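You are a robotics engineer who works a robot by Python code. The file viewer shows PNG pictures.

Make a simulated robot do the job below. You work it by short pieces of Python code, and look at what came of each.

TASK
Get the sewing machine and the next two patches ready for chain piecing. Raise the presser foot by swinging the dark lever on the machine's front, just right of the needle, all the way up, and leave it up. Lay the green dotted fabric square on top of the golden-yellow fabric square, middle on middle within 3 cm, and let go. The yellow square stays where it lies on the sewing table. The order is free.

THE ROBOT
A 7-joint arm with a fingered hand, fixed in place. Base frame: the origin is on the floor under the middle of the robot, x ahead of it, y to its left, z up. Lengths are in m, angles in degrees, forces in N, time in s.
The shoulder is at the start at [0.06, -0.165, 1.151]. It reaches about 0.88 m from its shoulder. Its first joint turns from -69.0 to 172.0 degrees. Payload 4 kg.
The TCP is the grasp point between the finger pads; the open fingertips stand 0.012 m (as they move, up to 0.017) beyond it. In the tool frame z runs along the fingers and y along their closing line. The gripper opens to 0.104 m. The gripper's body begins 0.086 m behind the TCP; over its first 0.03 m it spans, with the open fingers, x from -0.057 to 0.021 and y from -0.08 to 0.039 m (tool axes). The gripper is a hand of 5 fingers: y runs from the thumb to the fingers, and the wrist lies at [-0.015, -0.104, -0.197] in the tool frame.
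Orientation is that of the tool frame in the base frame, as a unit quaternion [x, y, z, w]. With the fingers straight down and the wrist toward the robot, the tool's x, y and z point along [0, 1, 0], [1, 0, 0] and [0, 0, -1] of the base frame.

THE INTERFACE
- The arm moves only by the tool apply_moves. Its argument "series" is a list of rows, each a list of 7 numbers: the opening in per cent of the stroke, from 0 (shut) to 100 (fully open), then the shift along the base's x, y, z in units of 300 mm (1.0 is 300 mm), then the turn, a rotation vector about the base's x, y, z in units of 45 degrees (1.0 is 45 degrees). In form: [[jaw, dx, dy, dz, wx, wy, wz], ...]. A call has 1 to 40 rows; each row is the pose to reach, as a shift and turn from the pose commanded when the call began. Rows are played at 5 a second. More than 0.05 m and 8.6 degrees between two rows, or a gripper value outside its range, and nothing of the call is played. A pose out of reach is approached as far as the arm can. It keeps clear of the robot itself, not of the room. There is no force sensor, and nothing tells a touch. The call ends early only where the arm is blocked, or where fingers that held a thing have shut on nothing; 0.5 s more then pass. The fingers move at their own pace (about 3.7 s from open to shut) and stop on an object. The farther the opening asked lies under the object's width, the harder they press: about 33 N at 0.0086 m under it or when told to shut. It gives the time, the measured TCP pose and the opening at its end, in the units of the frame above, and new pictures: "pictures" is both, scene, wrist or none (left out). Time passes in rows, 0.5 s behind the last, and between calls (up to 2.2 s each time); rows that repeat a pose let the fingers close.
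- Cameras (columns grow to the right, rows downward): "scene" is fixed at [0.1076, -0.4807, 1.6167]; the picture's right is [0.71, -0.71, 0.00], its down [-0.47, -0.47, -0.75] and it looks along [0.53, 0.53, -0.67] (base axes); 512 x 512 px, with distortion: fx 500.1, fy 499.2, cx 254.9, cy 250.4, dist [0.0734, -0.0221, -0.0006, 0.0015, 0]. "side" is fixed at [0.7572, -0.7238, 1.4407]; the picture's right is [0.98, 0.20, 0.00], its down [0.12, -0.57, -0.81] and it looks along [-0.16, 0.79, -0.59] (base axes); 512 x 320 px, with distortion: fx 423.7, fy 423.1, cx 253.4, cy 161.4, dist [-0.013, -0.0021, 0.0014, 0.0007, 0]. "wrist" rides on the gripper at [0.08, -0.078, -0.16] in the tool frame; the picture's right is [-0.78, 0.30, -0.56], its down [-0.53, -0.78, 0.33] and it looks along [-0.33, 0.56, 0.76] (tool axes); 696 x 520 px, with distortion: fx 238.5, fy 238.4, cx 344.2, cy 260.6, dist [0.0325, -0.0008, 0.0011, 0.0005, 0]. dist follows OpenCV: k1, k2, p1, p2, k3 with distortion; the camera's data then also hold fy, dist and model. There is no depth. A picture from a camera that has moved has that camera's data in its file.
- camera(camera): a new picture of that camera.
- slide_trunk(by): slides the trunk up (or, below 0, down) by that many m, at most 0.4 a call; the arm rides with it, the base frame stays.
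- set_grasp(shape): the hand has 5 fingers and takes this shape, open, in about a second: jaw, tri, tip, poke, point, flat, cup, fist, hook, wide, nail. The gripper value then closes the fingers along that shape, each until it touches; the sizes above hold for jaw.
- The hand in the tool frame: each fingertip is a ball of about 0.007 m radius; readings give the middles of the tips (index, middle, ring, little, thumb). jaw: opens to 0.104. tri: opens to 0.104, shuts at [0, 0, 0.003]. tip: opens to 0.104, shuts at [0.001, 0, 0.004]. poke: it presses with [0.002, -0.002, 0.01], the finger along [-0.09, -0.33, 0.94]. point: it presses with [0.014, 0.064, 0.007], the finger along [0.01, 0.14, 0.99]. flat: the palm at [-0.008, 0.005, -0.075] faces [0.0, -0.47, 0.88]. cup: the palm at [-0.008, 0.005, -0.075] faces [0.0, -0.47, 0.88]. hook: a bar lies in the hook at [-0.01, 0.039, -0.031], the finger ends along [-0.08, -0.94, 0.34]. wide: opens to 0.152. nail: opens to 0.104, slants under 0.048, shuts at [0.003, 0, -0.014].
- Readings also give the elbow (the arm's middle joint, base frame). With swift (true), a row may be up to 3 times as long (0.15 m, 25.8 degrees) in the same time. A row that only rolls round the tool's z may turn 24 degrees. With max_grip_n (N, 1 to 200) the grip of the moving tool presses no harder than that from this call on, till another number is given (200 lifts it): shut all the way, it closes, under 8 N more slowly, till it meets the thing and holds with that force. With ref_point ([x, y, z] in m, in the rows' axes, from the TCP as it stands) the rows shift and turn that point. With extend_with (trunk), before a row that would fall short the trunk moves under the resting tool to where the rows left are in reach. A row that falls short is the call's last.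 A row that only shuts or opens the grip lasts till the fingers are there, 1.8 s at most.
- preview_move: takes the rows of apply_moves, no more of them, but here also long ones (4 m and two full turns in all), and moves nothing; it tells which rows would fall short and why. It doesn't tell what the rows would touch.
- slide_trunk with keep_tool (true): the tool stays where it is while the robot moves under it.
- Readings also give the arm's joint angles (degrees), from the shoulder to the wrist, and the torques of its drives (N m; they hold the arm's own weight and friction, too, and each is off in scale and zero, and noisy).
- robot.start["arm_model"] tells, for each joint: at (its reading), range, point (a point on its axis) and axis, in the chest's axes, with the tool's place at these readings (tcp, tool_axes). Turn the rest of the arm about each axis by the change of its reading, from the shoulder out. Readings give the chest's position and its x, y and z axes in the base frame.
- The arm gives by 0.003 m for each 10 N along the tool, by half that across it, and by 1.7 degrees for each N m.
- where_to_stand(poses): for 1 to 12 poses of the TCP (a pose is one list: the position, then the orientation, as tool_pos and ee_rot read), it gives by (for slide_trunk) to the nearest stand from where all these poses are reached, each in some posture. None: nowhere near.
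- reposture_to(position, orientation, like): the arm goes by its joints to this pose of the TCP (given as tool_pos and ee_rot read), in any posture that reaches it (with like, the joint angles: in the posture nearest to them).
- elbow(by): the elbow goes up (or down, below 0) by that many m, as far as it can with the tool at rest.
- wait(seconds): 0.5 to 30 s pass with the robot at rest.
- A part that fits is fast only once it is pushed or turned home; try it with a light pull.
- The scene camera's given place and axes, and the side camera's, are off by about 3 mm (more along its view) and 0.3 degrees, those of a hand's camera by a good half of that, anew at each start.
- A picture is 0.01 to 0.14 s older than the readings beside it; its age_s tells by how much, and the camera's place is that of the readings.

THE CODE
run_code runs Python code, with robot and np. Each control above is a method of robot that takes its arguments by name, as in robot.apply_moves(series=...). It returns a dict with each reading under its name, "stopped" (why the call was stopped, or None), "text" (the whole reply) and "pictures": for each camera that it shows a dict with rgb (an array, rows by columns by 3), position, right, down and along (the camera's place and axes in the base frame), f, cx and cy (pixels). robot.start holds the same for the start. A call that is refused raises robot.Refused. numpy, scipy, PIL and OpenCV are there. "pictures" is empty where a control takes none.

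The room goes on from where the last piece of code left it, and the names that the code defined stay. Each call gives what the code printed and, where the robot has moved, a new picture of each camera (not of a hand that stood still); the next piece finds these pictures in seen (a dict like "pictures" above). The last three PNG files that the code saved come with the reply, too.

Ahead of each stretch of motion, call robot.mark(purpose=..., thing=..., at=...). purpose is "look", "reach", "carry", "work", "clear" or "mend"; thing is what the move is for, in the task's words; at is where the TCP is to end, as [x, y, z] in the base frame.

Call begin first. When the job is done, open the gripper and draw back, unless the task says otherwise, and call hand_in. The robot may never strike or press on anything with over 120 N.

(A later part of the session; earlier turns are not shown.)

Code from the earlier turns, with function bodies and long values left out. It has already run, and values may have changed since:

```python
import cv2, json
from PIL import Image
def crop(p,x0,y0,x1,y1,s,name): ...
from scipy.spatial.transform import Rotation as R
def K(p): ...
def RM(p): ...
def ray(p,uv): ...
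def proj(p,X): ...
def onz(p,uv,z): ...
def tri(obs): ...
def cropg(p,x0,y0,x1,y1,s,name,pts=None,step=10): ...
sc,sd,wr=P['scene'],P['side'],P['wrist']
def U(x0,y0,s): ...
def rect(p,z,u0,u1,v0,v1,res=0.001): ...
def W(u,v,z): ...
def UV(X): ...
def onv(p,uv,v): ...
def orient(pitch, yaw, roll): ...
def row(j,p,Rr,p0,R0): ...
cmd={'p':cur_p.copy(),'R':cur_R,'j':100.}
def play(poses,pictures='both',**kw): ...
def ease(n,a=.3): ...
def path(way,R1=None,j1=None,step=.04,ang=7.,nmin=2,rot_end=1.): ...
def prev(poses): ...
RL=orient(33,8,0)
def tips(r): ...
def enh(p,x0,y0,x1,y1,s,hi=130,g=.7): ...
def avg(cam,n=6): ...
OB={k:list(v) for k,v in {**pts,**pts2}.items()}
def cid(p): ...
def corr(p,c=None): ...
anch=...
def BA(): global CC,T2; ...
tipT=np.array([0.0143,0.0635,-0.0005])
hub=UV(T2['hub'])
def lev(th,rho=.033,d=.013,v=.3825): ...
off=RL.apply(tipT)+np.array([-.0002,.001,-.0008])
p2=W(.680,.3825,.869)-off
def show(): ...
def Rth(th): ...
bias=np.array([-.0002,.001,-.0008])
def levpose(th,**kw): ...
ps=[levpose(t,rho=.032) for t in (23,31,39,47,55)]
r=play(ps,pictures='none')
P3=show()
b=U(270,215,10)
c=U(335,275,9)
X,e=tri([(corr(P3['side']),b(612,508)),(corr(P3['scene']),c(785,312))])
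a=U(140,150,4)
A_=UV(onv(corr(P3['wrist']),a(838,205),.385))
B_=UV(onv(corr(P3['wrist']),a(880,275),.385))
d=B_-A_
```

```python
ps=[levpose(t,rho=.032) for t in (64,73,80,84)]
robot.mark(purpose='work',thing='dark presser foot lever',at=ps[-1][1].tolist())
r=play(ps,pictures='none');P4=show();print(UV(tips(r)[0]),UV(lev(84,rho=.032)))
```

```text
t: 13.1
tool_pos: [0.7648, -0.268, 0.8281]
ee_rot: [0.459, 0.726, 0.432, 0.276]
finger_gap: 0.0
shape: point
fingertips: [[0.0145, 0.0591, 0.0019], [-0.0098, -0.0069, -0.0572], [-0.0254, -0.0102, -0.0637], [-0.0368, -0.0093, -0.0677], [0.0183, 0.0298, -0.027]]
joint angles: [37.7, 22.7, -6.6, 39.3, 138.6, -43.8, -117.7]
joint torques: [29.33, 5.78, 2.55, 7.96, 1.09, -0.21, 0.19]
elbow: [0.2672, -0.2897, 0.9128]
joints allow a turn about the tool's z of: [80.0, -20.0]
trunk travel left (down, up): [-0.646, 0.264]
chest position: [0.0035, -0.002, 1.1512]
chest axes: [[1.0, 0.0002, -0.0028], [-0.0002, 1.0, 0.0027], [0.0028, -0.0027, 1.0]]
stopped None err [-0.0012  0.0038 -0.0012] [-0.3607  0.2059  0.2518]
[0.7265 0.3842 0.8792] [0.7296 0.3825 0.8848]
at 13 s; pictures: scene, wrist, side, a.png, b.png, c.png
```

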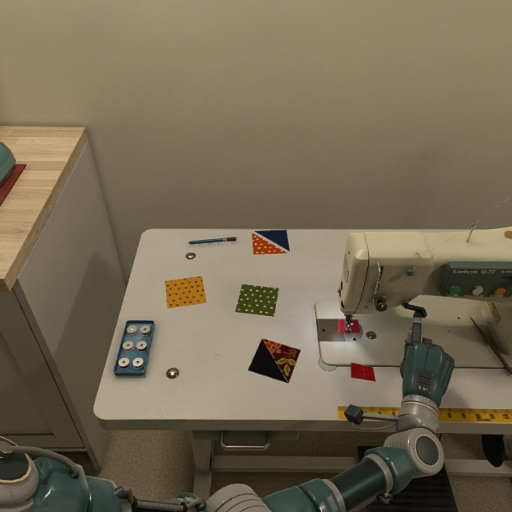

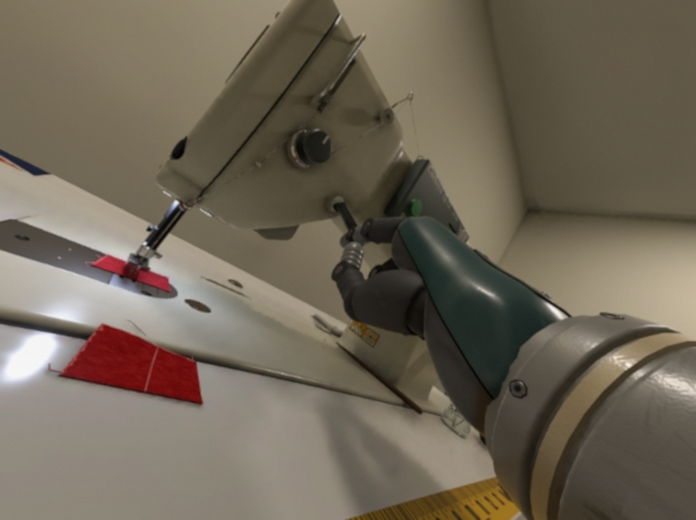

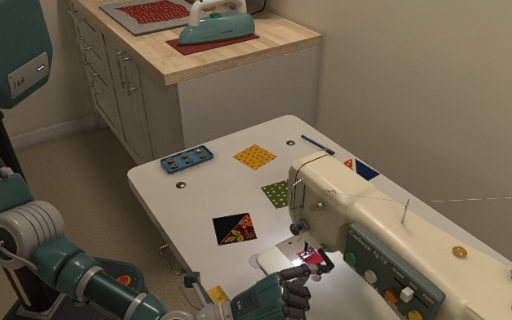

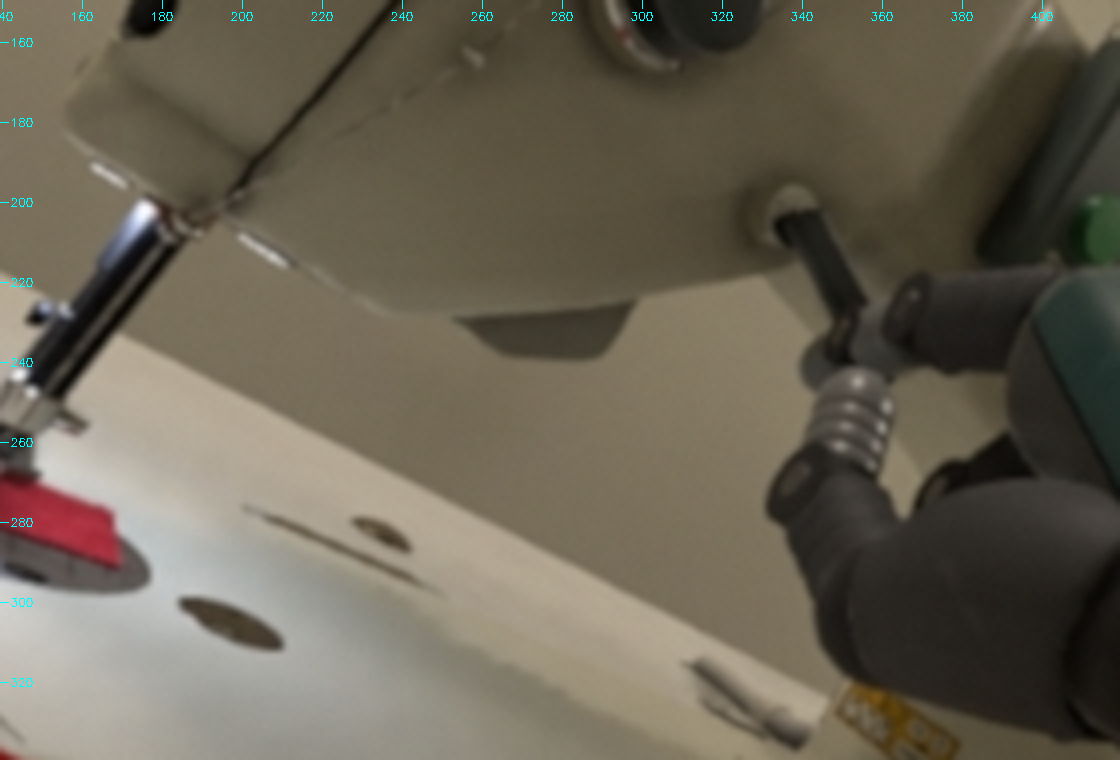

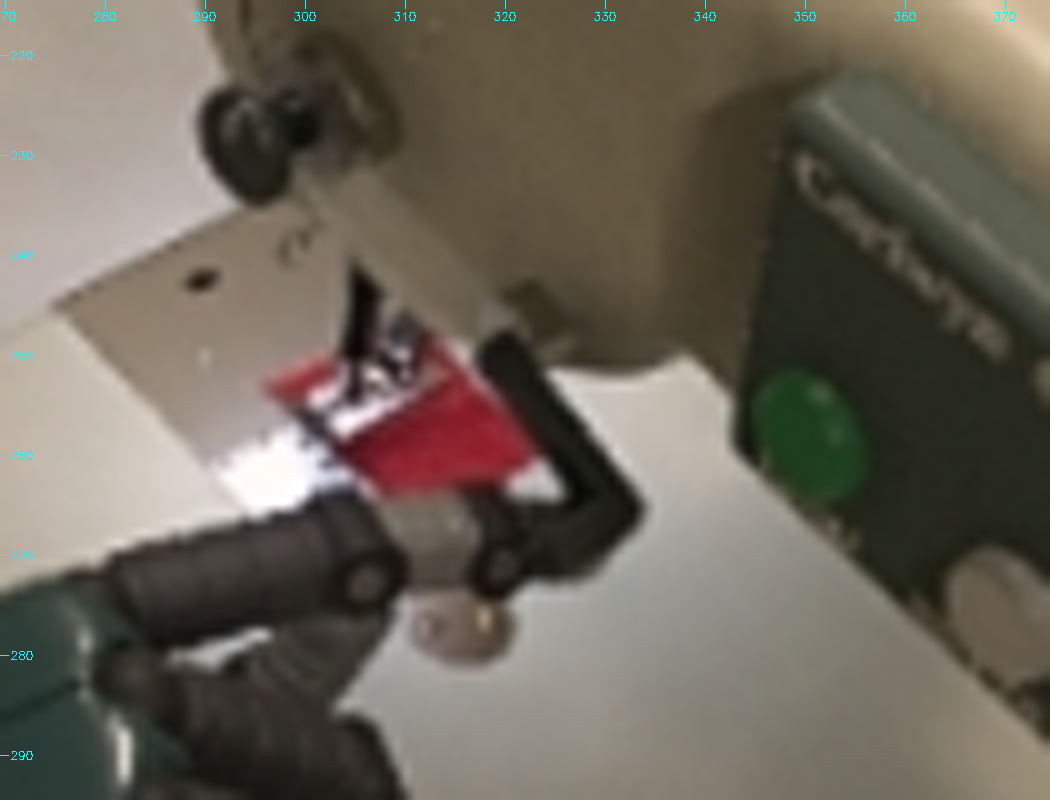

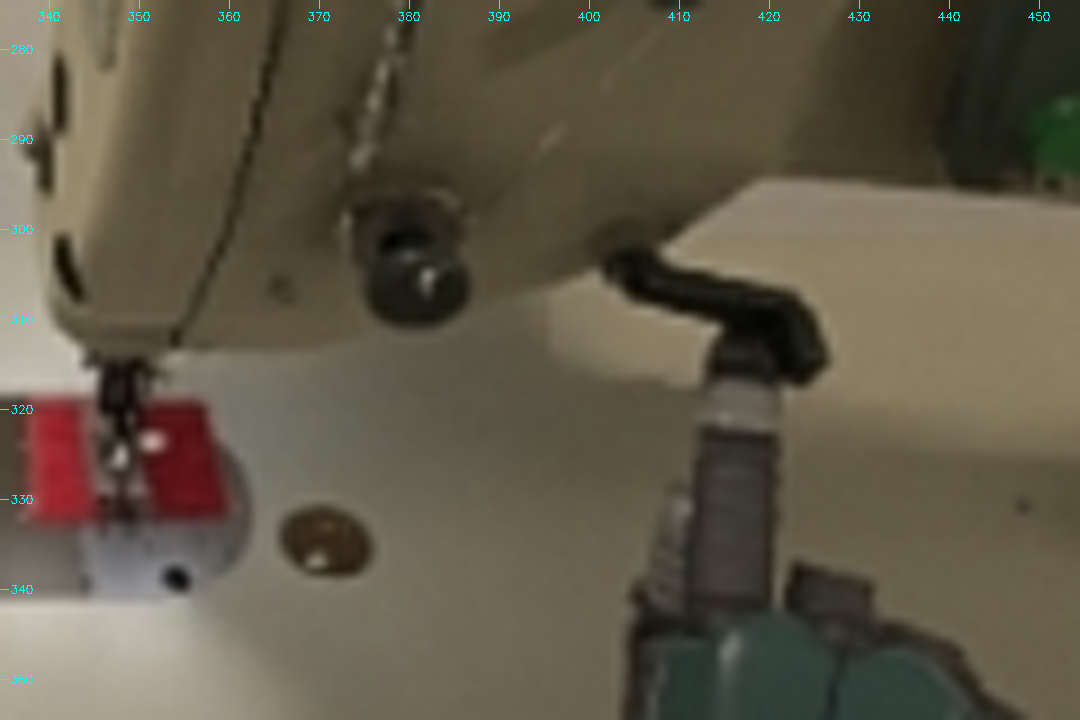

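```python
G=np.array([T2['g%d'%i] for i in(1,2,3,4)]);Y=np.array([T2['y%d'%i] for i in(1,2,3,4)])
gc,yc=G.mean(0),Y.mean(0)
def yawof(Q):
    Q=UV(Q);d=(Q[0]-Q[3])+(Q[1]-Q[2]);e=(Q[1]-Q[0])+(Q[2]-Q[3]);return np.degrees(np.arctan2(d[0]-e[1],d[1]+e[0]))
print(gc,yc,yawof(G),yawof(Y))
f0=UV(lev(84,rho=.032))
keys=[((.726,.379,.877),28,20),((.722,.367,.874),28,20),((.716,.348,.875),31,19),((.706,.326,.881),37,18),((.692,.307,.889),43,17),((.677,.295,.895),48,16),((.667,.290,.898),51,15)]
ps=[]
for f,pi,ya in keys:
    Rr=orient(pi,ya,0);ps.append((100,W(*f)-Rr.apply(tipT)-bias,Rr))
robot.mark(purpose='clear',thing='dark presser foot lever',at=ps[-1][1].tolist())
r=play(ps,pictures='none')
RG=orient(89.9999,yawof(G),0)
ph=np.array([gc[0],gc[1],.815])
ps=path([W(.41,.26,.88),W(.41,.42,.87),ph],RG,j1=43,rot_end=.8,step=.042)
box=np.array([[x,y,z] for x in(-.058,.024) for y in(-.068,.065) for z in(.017,-.129)])
for j,p,Rr in ps:
    B=UV(p+Rr.apply(box));print(B.max(0)[:2],B.min(0)[2].round(3))
robot.mark(purpose='reach',thing='green dotted fabric square',at=ph.tolist())
r=robot.set_grasp(shape='tip');print(r['fingertips'],r['finger_gap'])
ok=all((UV(p+Rr.apply(box))[:,0].max()<.545) or (UV(p+Rr.apply(box))[:,1].max()<.35) for j,p,Rr in ps)
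print(ok)
if ok:
    r=play(ps);print(tips(r))
```

```text
[0.6716 0.0776 0.7591] [0.5688 0.2153 0.7591] 8.035488888040296 -11.595632049619828
t: 15.8
tool_pos: [0.6412, -0.3043, 0.8594]
ee_rot: [0.472, 0.815, 0.291, 0.167]
finger_gap: 0.0
shape: point
fingertips: [[0.0137, 0.0629, 0.0006], [-0.0098, -0.0069, -0.0572], [-0.0254, -0.0102, -0.0637], [-0.0368, -0.0093, -0.0677], [0.0183, 0.0298, -0.027]]
joint angles: [23.8, 58.2, -29.5, 83.4, 126.7, -22.0, -68.8]
joint torques: [16.12, 9.78, 4.8, 4.11, 0.33, 0.6, 0.03]
elbow: [0.1501, -0.4485, 0.9861]
joints allow a turn about the tool's z of: [10.0, -140.0]
trunk travel left (down, up): [-0.646, 0.264]
chest position: [0.0021, -0.0034, 1.1519]
chest axes: [[1.0, 0.0, -0.002], [0.0, 1.0, 0.0037], [0.002, -0.0037, 1.0]]
stopped None err [-0.0004  0.0002  0.001 ] [ 0.2317 -0.1158 -0.1031]
[0.7366 0.3043] 0.803
[0.724  0.3061] 0.805
[0.703  0.3098] 0.809
[0.6738 0.3161] 0.813
[0.637 0.327] 0.819
[0.599 0.343] 0.825
[0.5638 0.3644] 0.831
[0.5335 0.3919] 0.834
[0.5102 0.4249] 0.836
[0.4947 0.4615] 0.835
[0.4862 0.4992] 0.832
[0.4835 0.5349] 0.823
[0.484  0.5628] 0.813
[0.4852 0.5822] 0.805
[0.4862 0.5937] 0.8
[0.4865 0.5975] 0.798
[[0.0006, 0.0577, 0.0018], [-0.0095, -0.0052, -0.0483], [-0.0247, -0.0079, -0.0569], [-0.0366, -0.0091, -0.0624], [0.0011, -0.0566, 0.002]] 0.0908
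False
at 17 s; pictures: scene, wrist, side
```

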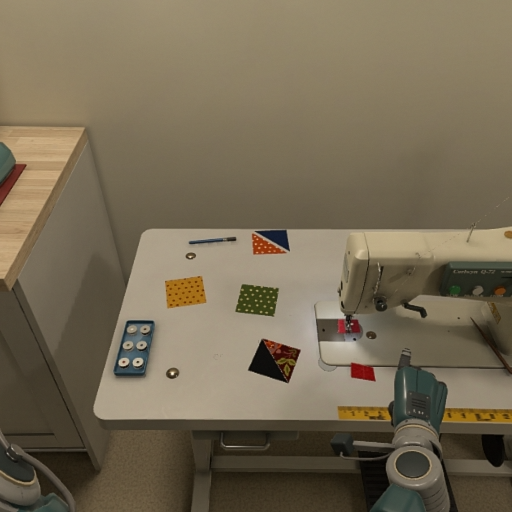

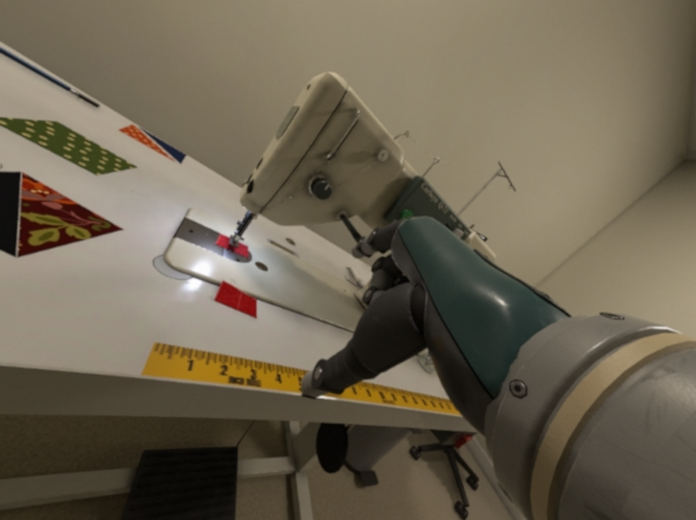

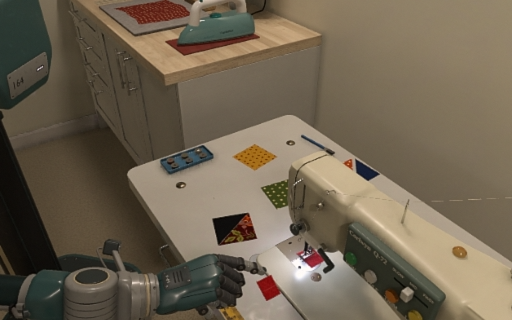

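```python
P5=dict(seen)
ph=np.array([gc[0],gc[1],.792])
ps=path([W(.38,.23,.88),W(.41,.46,.89),ph],RG,j1=43,rot_end=.8,step=.042)
ok=all((UV(p+Rr.apply(box))[:,0].max()<.55) or (UV(p+Rr.apply(box))[:,1].max()<.36) for j,p,Rr in ps)
print(ok,len(ps));prev(ps)
robot.mark(purpose='reach',thing='green dotted fabric square',at=ph.tolist())
if ok:
    r=play(ps);print(tips(r))
```

```text
True 17
every row is in reach
fingertips at the last pose, as now bent (base frame): [[0.718, 0.114, 0.79], [0.674, 0.069, 0.839], [0.681, 0.055, 0.848], [0.687, 0.045, 0.854], [0.623, 0.043, 0.791]]
t: 23.3
tool_pos: [0.6705, 0.0798, 0.7915]
ee_rot: [0.446, 0.895, 0.0, 0.0]
finger_gap: 0.045
shape: tip
fingertips: [[0.0004, 0.0289, 0.004], [-0.0088, -0.0044, -0.0476], [-0.0251, -0.006, -0.0546], [-0.0376, -0.0081, -0.0609], [0.0002, -0.0312, 0.003]]
joint angles: [60.9, 11.0, -66.0, 63.4, 50.1, -55.1, 10.7]
joint torques: [28.42, -0.92, 3.69, 4.38, -0.14, 0.77, 0.08]
elbow: [0.3588, -0.2102, 0.993]
joints allow a turn about the tool's z of: [90.0, -50.0]
trunk travel left (down, up): [-0.646, 0.264]
chest position: [0.005, -0.0007, 1.1509]
chest axes: [[1.0, 0.0, -0.0034], [0.0, 1.0, 0.0011], [0.0034, -0.0011, 1.0]]
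stopped None err [-0.0011  0.0022 -0.0005] [-0.0001  0.0001  0.0591]
[[0.6933 0.0975 0.7875]
 [0.6723 0.0701 0.8391]
 [0.6808 0.0561 0.8461]
 [0.6867 0.0449 0.8524]
 [0.6455 0.0612 0.7885]]
at 23 s; pictures: scene, wrist, side
```

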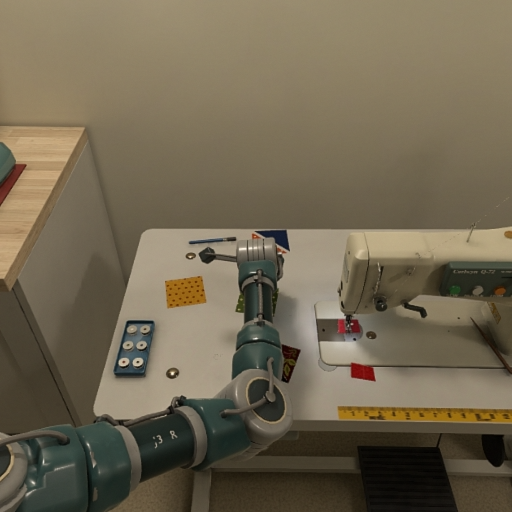

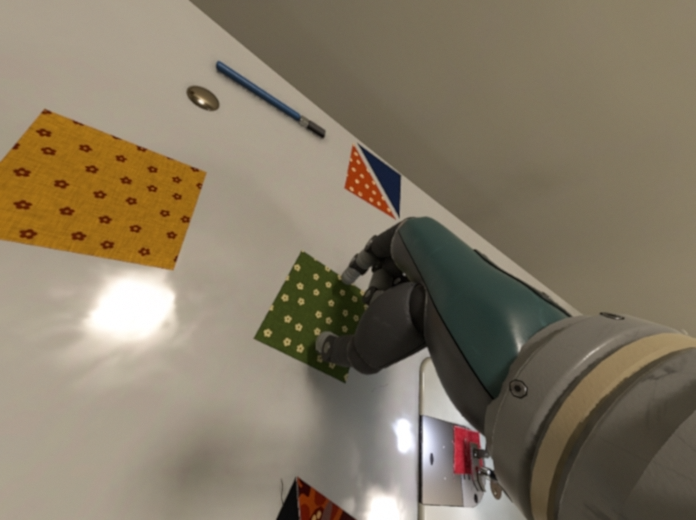

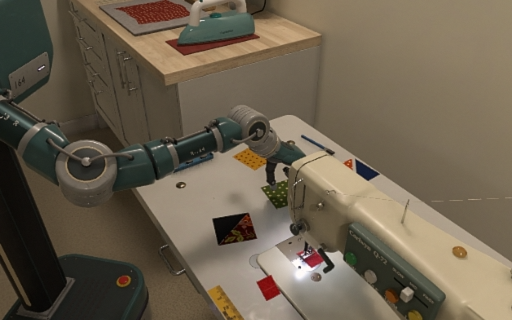

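```python
P6=dict(seen);w6=P6['wrist'];r6=r
cropg(corr(w6),150,150,400,400,4,'a.png',pts=list(G)+list(Y[1:3])+[tips(r)[0],tips(r)[4]],step=20)
cropg(corr(P6['side']),240,140,320,220,10,'b.png',pts=[tips(r)[0],tips(r)[4]])
print(proj(corr(w6),list(G)+list(Y)+[T2['k1'],T2['hole2']]))
```

```text
[[298.7756 250.439 ]
 [368.3755 294.423 ]
 [343.0726 380.3621]
 [251.8681 336.215 ]
 [ 44.4945 109.3544]
 [206.0374 172.2724]
 [173.3248 269.4784]
 [-52.7671 229.6261]
 [293.9597 470.8374]
 [427.9281 456.0158]]
at 23 s; pictures: a.png, b.png
```

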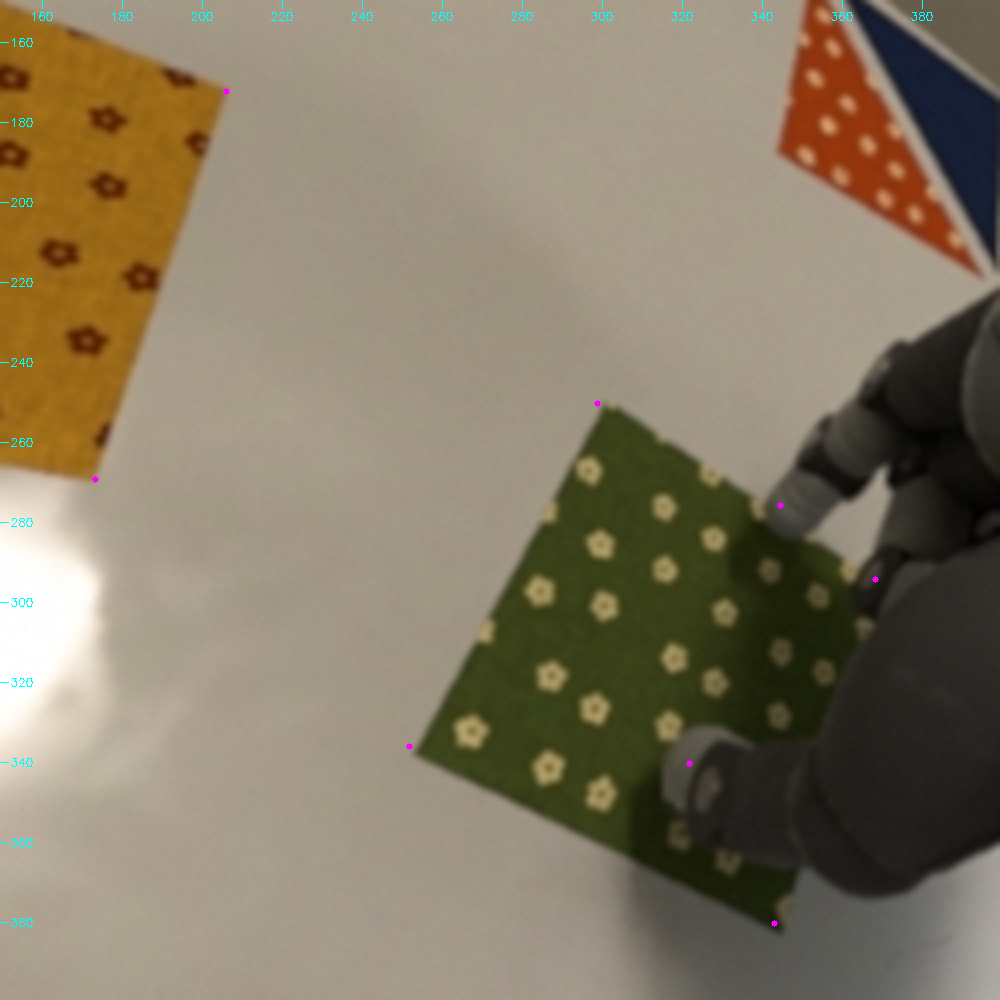

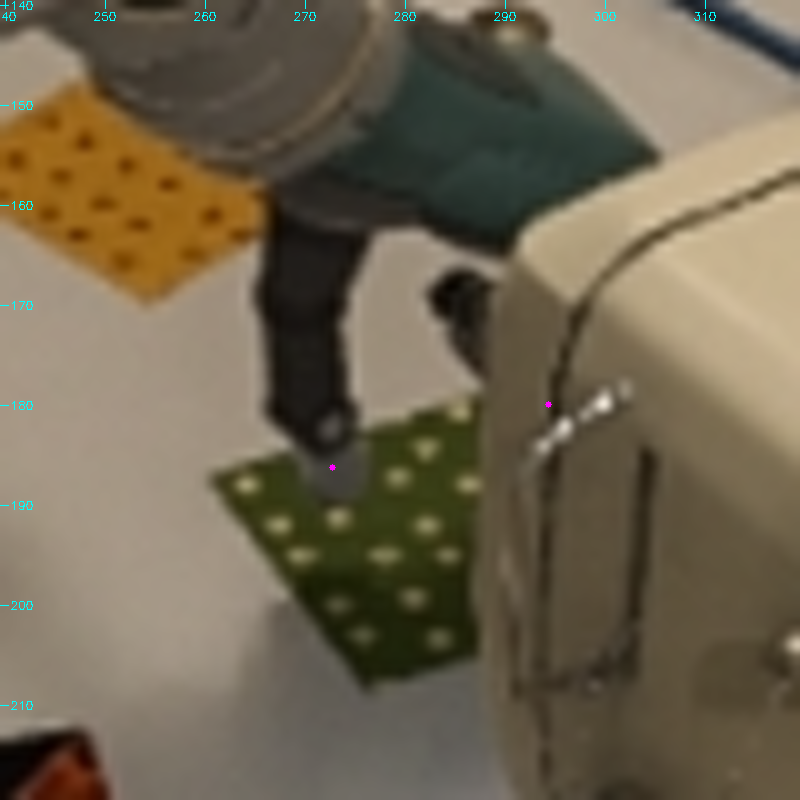

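```python
a=U(150,150,4)
OB['g1'].append((w6,a(606,400)));OB['g4'].append((w6,a(413,753)));OB['g3'].append((w6,a(782,937)))
OB['y2'].append((w6,a(228,90)));OB['y3'].append((w6,a(95,482)));OB['y1'].append((w6,np.array([44.5,108.5])))
anch.append((sd,tips(r6)[4],np.array([272.8,186.4])))
BA()
G=np.array([T2['g%d'%i] for i in(1,2,3,4)]);Y=np.array([T2['y%d'%i] for i in(1,2,3,4)])
gc,yc=G.mean(0),Y.mean(0);print(gc,yc)
```

```text
[[ 0.1024 -0.0236  1.2602  0.2112  0.0434 -0.8618]
 [-0.1139 -0.3491  0.2018 -0.9767 -0.0246 -0.4609]
 [ 0.3438 -0.0737 -0.7898  0.0486 -0.6573 -0.1718]] 0.5018139697863239 [-0.4342  1.8731  0.6948 -0.377  -0.2586 -0.0171]
y1 [0.5572 0.276  0.7606] [0.1989 0.5892 0.7606]
y2 [0.6309 0.2267 0.761 ] [0.2858 0.6064 0.761 ]
y3 [0.5823 0.1534 0.7595] [0.3033 0.5203 0.7595]
y4 [0.5082 0.2018 0.7597] [0.2166 0.5021 0.7597]
g1 [0.6804 0.1389 0.7604] [0.3829 0.5794 0.7604]
g2 [0.7347 0.0676 0.7605] [0.4717 0.5673 0.7605]
g3 [0.663  0.0143 0.7603] [0.4588 0.4789 0.7603]
g4 [0.6102 0.0866 0.7601] [0.3703 0.4927 0.7601]
k1 [ 0.6005 -0.0089  0.7598] [0.4309 0.4184 0.7598]
k2 [ 0.6367 -0.0876  0.7604] [0.5122 0.3883 0.7604]
k3 [ 0.5583 -0.1232  0.76  ] [0.4819 0.3077 0.76  ]
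k4 [ 0.5222 -0.0458  0.7603] [0.4016 0.3369 0.7603]
hub [ 0.769  -0.2196  0.9012] [0.6991 0.3885 0.9012]
tip [ 0.7581 -0.2327  0.8654] [0.7006 0.3715 0.8654]
knob [ 0.7224 -0.1969  0.9131] [0.6501 0.3716 0.9131]
screw [ 0.7704 -0.1679  0.7639] [0.6635 0.426  0.7639]
hole [ 0.7354 -0.1503  0.7645] [0.6263 0.4138 0.7645]
hole2 [ 0.7081 -0.0888  0.7643] [0.5635 0.4379 0.7643]
green [ 0.8126 -0.282   0.9565] [0.774  0.3752 0.9565]
white [ 0.8409 -0.3106  0.9567] [0.8142 0.375  0.9567]
orange [ 0.8682 -0.3384  0.9567] [0.8532 0.3746 0.9567]
pin [ 0.8773 -0.2547  1.0157] [0.8004 0.4403 1.0157]
red1 [ 0.6819 -0.1816  0.7656] [0.6106 0.3538 0.7656]
red2 [ 0.6843 -0.2406  0.7611] [0.654  0.3138 0.7611]
red3 [ 0.6567 -0.2012  0.761 ] [0.6066 0.3221 0.761 ]
[0.6721 0.0768 0.7603] [0.5697 0.2145 0.7602]
at 23 s; pictures: none, as the robot has not moved
```

```python
pg=np.array([gc[0]+.0015,gc[1]-.001,.7685])
robot.mark(purpose='reach',thing='green dotted fabric square',at=pg.tolist())
r=play(path([pg],step=.009),pictures='none');print(tips(r))
```

```text
t: 24.5
tool_pos: [0.6736, 0.0781, 0.7718]
ee_rot: [0.446, 0.895, 0.0, 0.001]
finger_gap: 0.0452
shape: tip
fingertips: [[0.0004, 0.0289, 0.004], [-0.0088, -0.0044, -0.0476], [-0.0251, -0.006, -0.0546], [-0.0376, -0.0081, -0.0609], [0.0002, -0.0312, 0.003]]
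joint angles: [59.5, 10.1, -66.1, 60.4, 49.8, -52.5, 9.0]
joint torques: [25.21, -0.99, 3.01, 3.08, -0.07, 0.52, -0.01]
elbow: [0.356, -0.203, 0.9881]
joints allow a turn about the tool's z of: [90.0, -40.0]
trunk travel left (down, up): [-0.646, 0.264]
chest position: [0.002, -0.0008, 1.1511]
chest axes: [[1.0, -0.0001, -0.0026], [0.0001, 1.0, 0.0013], [0.0026, -0.0013, 1.0]]
stopped None err [0.     0.0023 0.0033] [-0.0512 -0.1025  0.0591]
[[0.6964 0.0958 0.7678]
 [0.6753 0.0685 0.8194]
 [0.6838 0.0545 0.8264]
 [0.6897 0.0433 0.8328]
 [0.6486 0.0595 0.7688]]
at 25 s; pictures: scene, wrist, side
```

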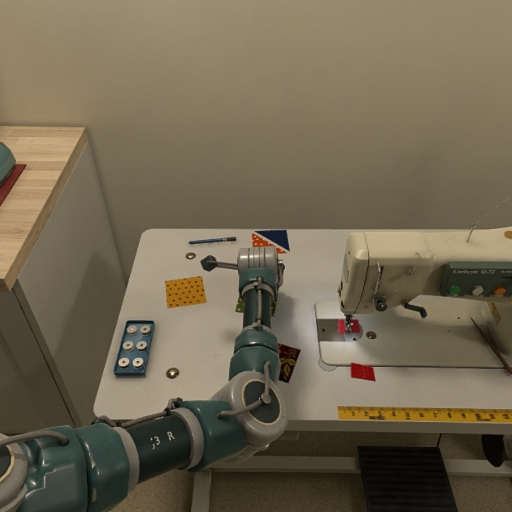

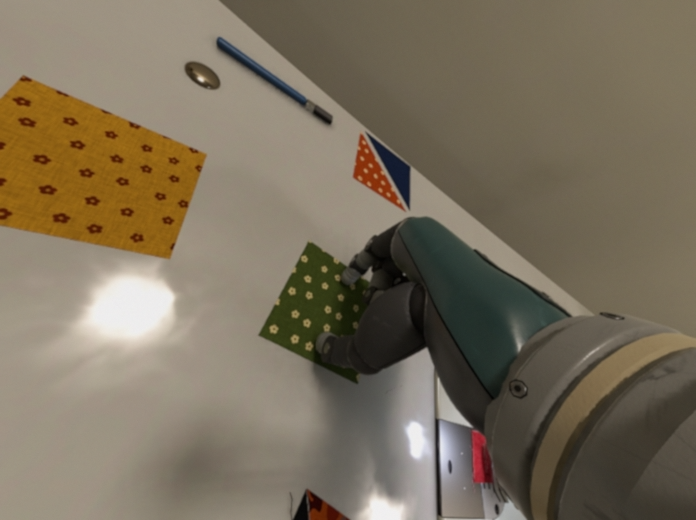

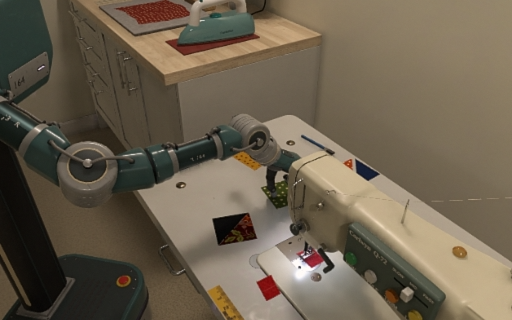

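```python
pg2=pg-np.array([0,0,.001])
robot.mark(purpose='reach',thing='green dotted fabric square',at=pg2.tolist())
r=play([(j,pg2,RG) for j in (40,35,30,25,20,15,10,5,0)],pictures='both');print(tips(r))
def show2():
    ps={c:robot.camera(camera=c)['pictures'][c] for c in('wrist','side','scene')}
    cropg(ps['wrist'],220,210,420,410,5,'a.png',step=20)
    cropg(ps['side'],215,115,315,215,9,'b.png')
    return ps
P7=show2()
```

```text
t: 26.0
tool_pos: [0.6743, 0.0796, 0.7723]
ee_rot: [0.446, 0.895, 0.002, 0.001]
finger_gap: 0.035
shape: tip
fingertips: [[0.0001, 0.0241, 0.0032], [-0.0088, -0.0044, -0.0476], [-0.0251, -0.006, -0.0546], [-0.0358, -0.0077, -0.0625], [0.0001, -0.0298, 0.0042]]
joint angles: [59.5, 10.1, -66.0, 60.5, 49.8, -52.4, 9.0]
joint torques: [24.9, -0.15, 3.26, 4.17, -0.19, 0.48, 0.05]
elbow: [0.356, -0.203, 0.9881]
joints allow a turn about the tool's z of: [90.0, -40.0]
trunk travel left (down, up): [-0.646, 0.264]
chest position: [0.0025, -0.0007, 1.151]
chest axes: [[1.0, 0.0001, -0.003], [-0.0001, 1.0, 0.0012], [0.003, -0.0012, 1.0]]
stopped in row 3: the held thing left the tool; the commanded pose is now the measured one
stopped stopped in row 3: the held thing left the tool; the commanded pose is now the measured one err [0.0007 0.0038 0.0048] [ 0.1539 -0.2048  0.0591]
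[[0.6935 0.0942 0.7692]
 [0.6759 0.0698 0.8199]
 [0.6844 0.0558 0.8269]
 [0.6895 0.0462 0.8348]
 [0.6505 0.0617 0.768 ]]
at 26 s; pictures: scene, wrist, side, a.png, b.png
```

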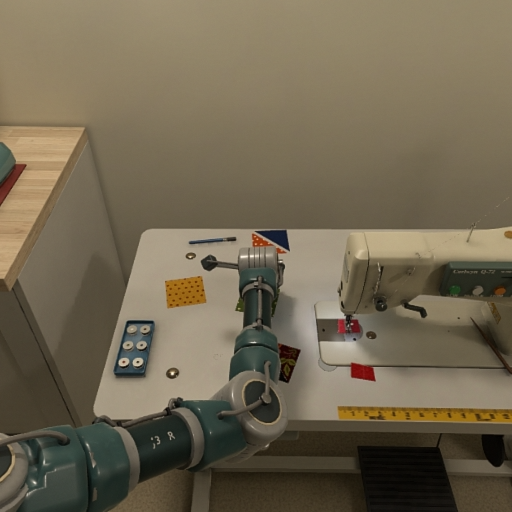

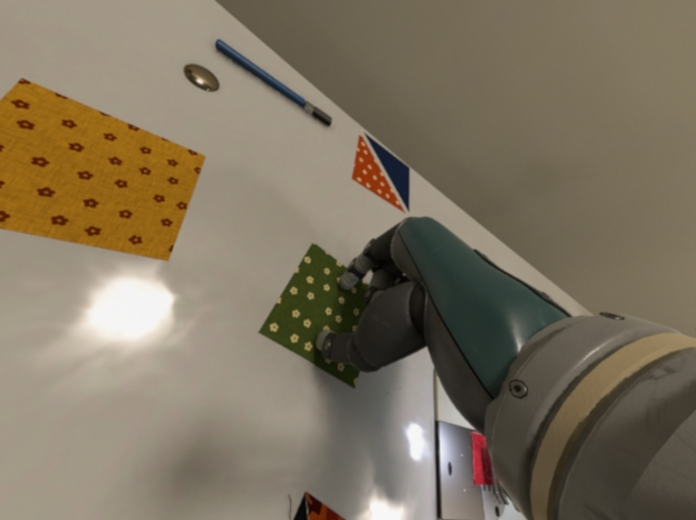

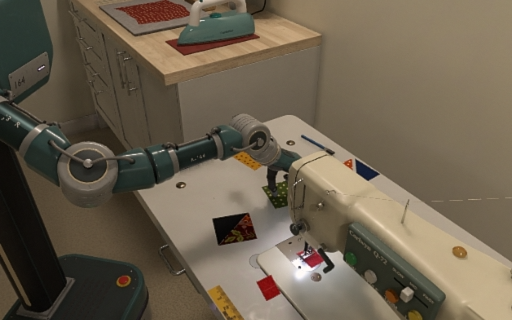

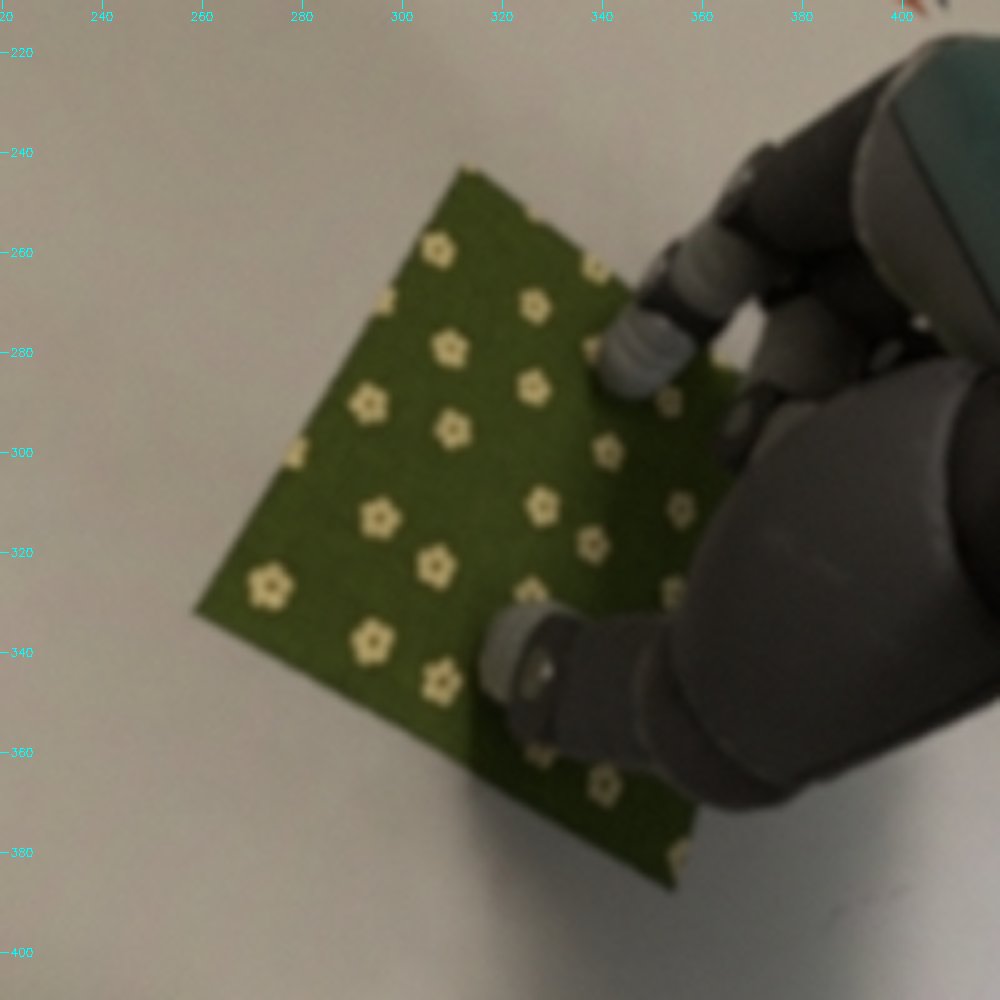

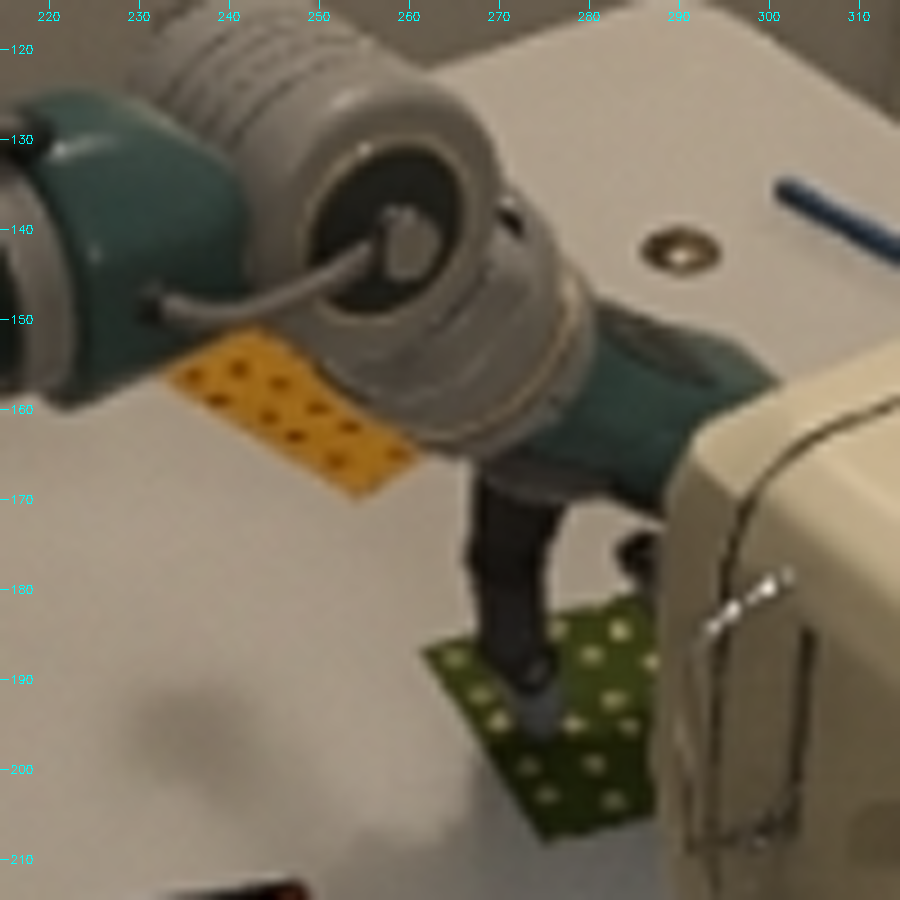

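```python
def sync(r): cmd.update(p=np.array(r['tool_pos']),R=R.from_quat(r['ee_rot']),j=r['finger_gap']/.104*100)
sync(r)
g=UV(gc)
def rc(p,c=g,h=.07,res=.00025,z=.7603): return rect(corr(p),z,c[0]-h,c[0]+h,c[1]-h,c[1]+h,res)
A=rc(w6);B=rc(P7['wrist'])
Image.fromarray(np.hstack([A,B])).save('a.png')
def flowers(im):
    im=im.astype(float);gr=cv2.GaussianBlur(im[...,0],(0,0),6)/(cv2.medianBlur(im[...,0].astype(np.uint8),61)+5.)
    from scipy import ndimage as nd
    l,n=nd.label(gr>1.5);o=[]
    for i in range(1,n+1):
        m=l==i
        if 250<m.sum()<900:o.append(nd.center_of_mass(m)[::-1])
    return np.array(o)
fa,fb=flowers(A),flowers(B)
D=np.linalg.norm(fa[:,None]-fb[None],axis=2);i=np.where(D.min(1)<28)[0];pa=fa[i];pb=fb[D[i].argmin(1)]
M,_=cv2.estimateAffinePartial2D(pa,pb);print(M,np.degrees(np.arctan2(M[1,0],M[0,0])))
print(np.c_[pa,(pb-pa)/4,(pb-(pa@M[:,:2].T+M[:,2]))/4].round(2))
```

```text
[[ 0.988  -0.0514 16.2779]
 [ 0.0514  0.988  -8.5142]] 2.975379797967311
[[140.46 153.85   1.51  -0.99  -0.16  -0.2 ]
 [217.46 155.71   1.48   0.03   0.06  -0.17]
 [344.86 169.9    1.23   2.68   0.37   0.89]
 [235.29 214.01   0.66   0.18   0.04  -0.07]
 [168.31 216.54   0.75  -0.69  -0.04  -0.08]
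 [307.24 230.15   0.11   1.05  -0.08  -0.07]
 [376.47 245.1   -0.71   2.19  -0.5    0.22]
 [188.75 267.99   0.12  -0.69   0.05  -0.18]
 [130.09 276.77   0.11  -1.42  -0.02  -0.13]
 [266.62 289.07  -0.39   0.44   0.05   0.01]
 [313.3  296.14  -0.82   1.48  -0.15   0.47]
 [161.33 341.02  -0.71  -1.15   0.08  -0.07]
 [276.61 347.19  -0.99   0.42   0.22   0.04]
 [206.74 354.41  -0.94  -0.57   0.16  -0.04]
 [113.92 400.86  -1.35  -1.71   0.07   0.15]
 [182.67 409.5   -1.56  -0.96   0.17   0.05]
 [232.77 416.5   -1.95  -0.34   0.03   0.05]]
at 26 s; pictures: a.png
```

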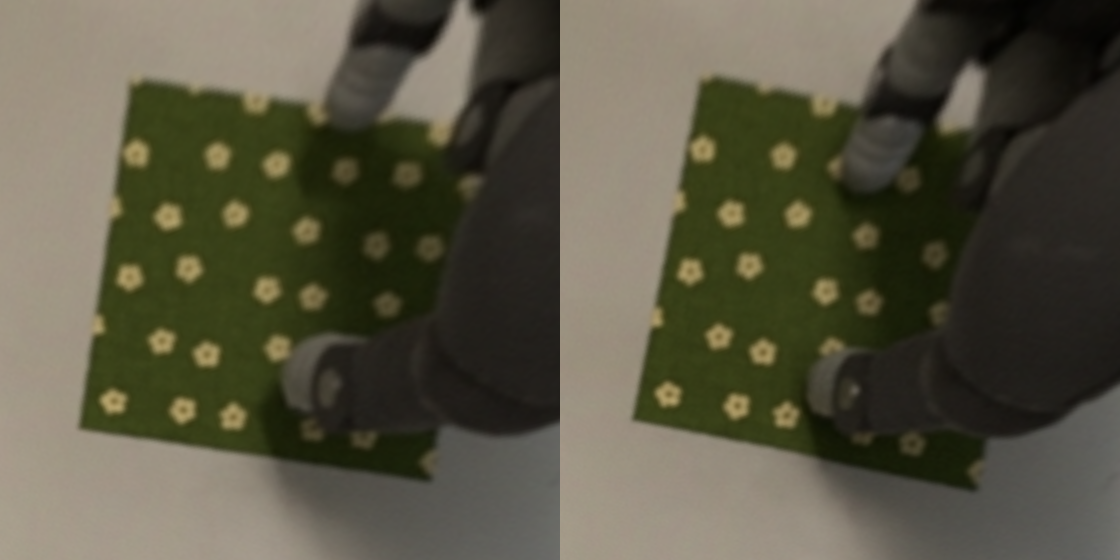

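```python
pg3=cmd['p']+np.array([-.0003,-.002,-.0045])
robot.mark(purpose='reach',thing='green dotted fabric square',at=pg3.tolist())
r=play([(cmd['j'],pg3,cmd['R']),(0,pg3,cmd['R']),(0,pg3,cmd['R'])],pictures='none');print(tips(r))
if r['stopped']: sync(r)
P8=show2()
```

```text
t: 28.7
tool_pos: [0.672, 0.077, 0.7667]
ee_rot: [0.446, 0.895, 0.003, 0.001]
finger_gap: 0.0
shape: tip
fingertips: [[0.0053, -0.0211, -0.0093], [-0.0088, 0.0021, -0.0526], [-0.0234, -0.0068, -0.0623], [-0.036, -0.0071, -0.0683], [-0.0053, 0.0131, -0.0064]]
joint angles: [59.0, 10.3, -66.0, 60.5, 49.7, -51.8, 8.8]
joint torques: [27.64, -0.6, 3.76, 4.19, -0.09, 0.95, 0.03]
elbow: [0.3536, -0.2091, 0.984]
joints allow a turn about the tool's z of: [90.0, -40.0]
trunk travel left (down, up): [-0.646, 0.264]
chest position: [0.0035, -0.0007, 1.1507]
chest axes: [[1.0, 0.0001, -0.0032], [-0.0001, 1.0, 0.0012], [0.0032, -0.0012, 1.0]]
stopped None err [-0.002  -0.0006 -0.0011] [ 0.1026 -0.0511  0.0001]
[[0.6519 0.0685 0.7759]
 [0.6787 0.071  0.8193]
 [0.6804 0.0539 0.8289]
 [0.6877 0.0437 0.8349]
 [0.6856 0.0806 0.7732]]
at 30 s; pictures: scene, wrist, side, a.png, b.png
```

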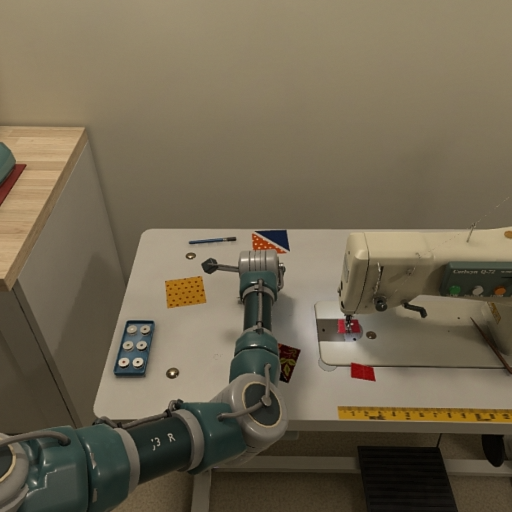

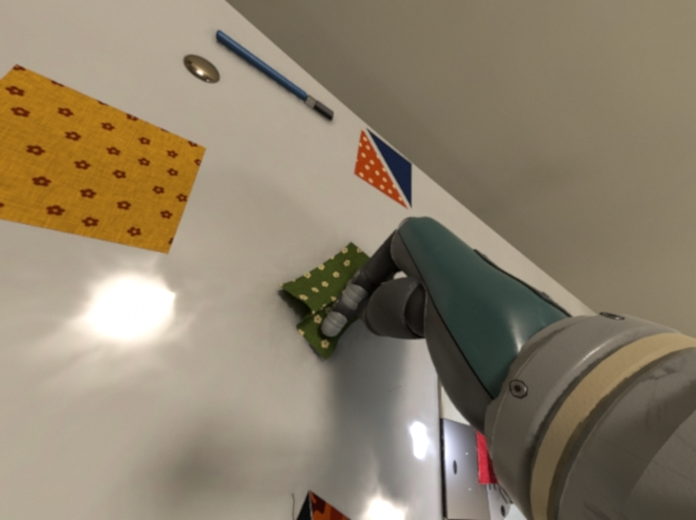

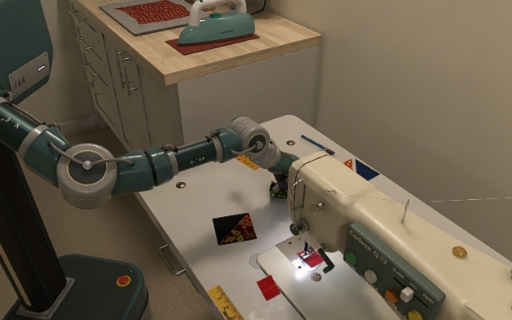

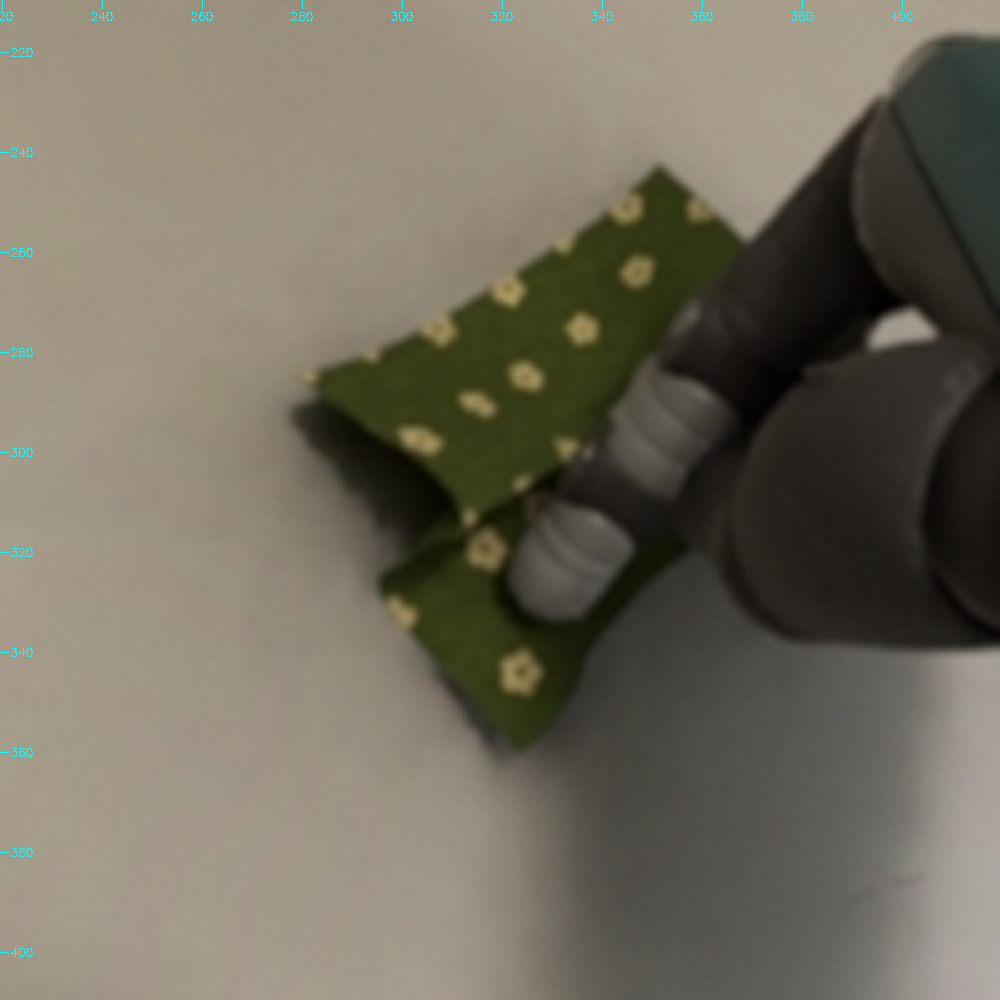

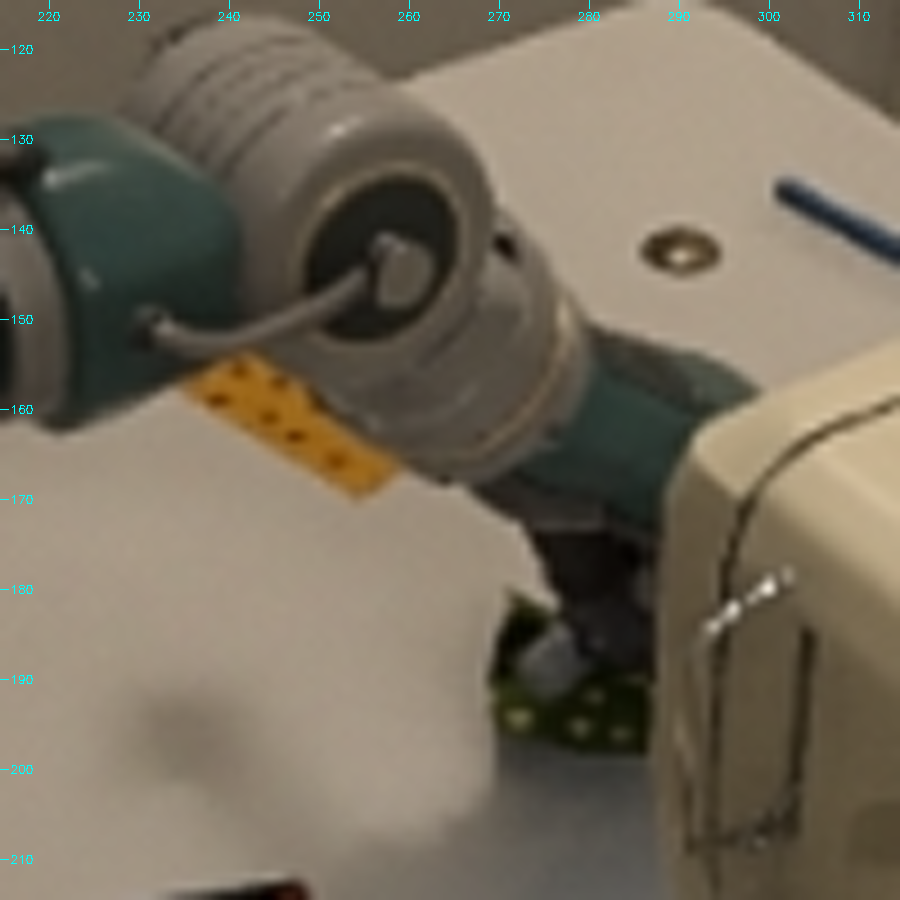

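```python
pl=cmd['p']+np.array([-.003,.004,.04])
robot.mark(purpose='carry',thing='green dotted fabric square',at=pl.tolist())
r=play(path([cmd['p']+np.array([0,0,.025]),pl],step=.011),pictures='none');print(tips(r))
if r['stopped']: sync(r)
P9=show2()
```

```text
t: 31.3
tool_pos: [0.6715, 0.0794, 0.807]
ee_rot: [0.446, 0.895, 0.003, 0.001]
finger_gap: 0.0
shape: tip
fingertips: [[0.0046, -0.0046, 0.0013], [-0.0087, -0.0011, -0.0536], [-0.0246, -0.0062, -0.0613], [-0.0371, -0.0064, -0.0678], [-0.0058, 0.0025, -0.0008]]
joint angles: [61.4, 11.3, -64.8, 65.0, 49.8, -56.8, 11.1]
joint torques: [27.94, -1.46, 3.95, 4.16, -0.13, 0.86, 0.0]
elbow: [0.3598, -0.2155, 0.995]
joints allow a turn about the tool's z of: [100.0, -50.0]
trunk travel left (down, up): [-0.646, 0.264]
chest position: [0.0036, -0.0007, 1.1508]
chest axes: [[1.0, 0.0, -0.0033], [0.0, 1.0, 0.0013], [0.0033, -0.0013, 1.0]]
stopped None err [ 0.0005 -0.0022 -0.0008] [ 0.1026 -0.0511  0.0001]
[[0.6651 0.0803 0.8057]
 [0.6756 0.0716 0.8606]
 [0.6811 0.0558 0.8682]
 [0.6884 0.0456 0.8747]
 [0.677  0.0763 0.8078]]
at 32 s; pictures: scene, wrist, side, a.png, b.png
```

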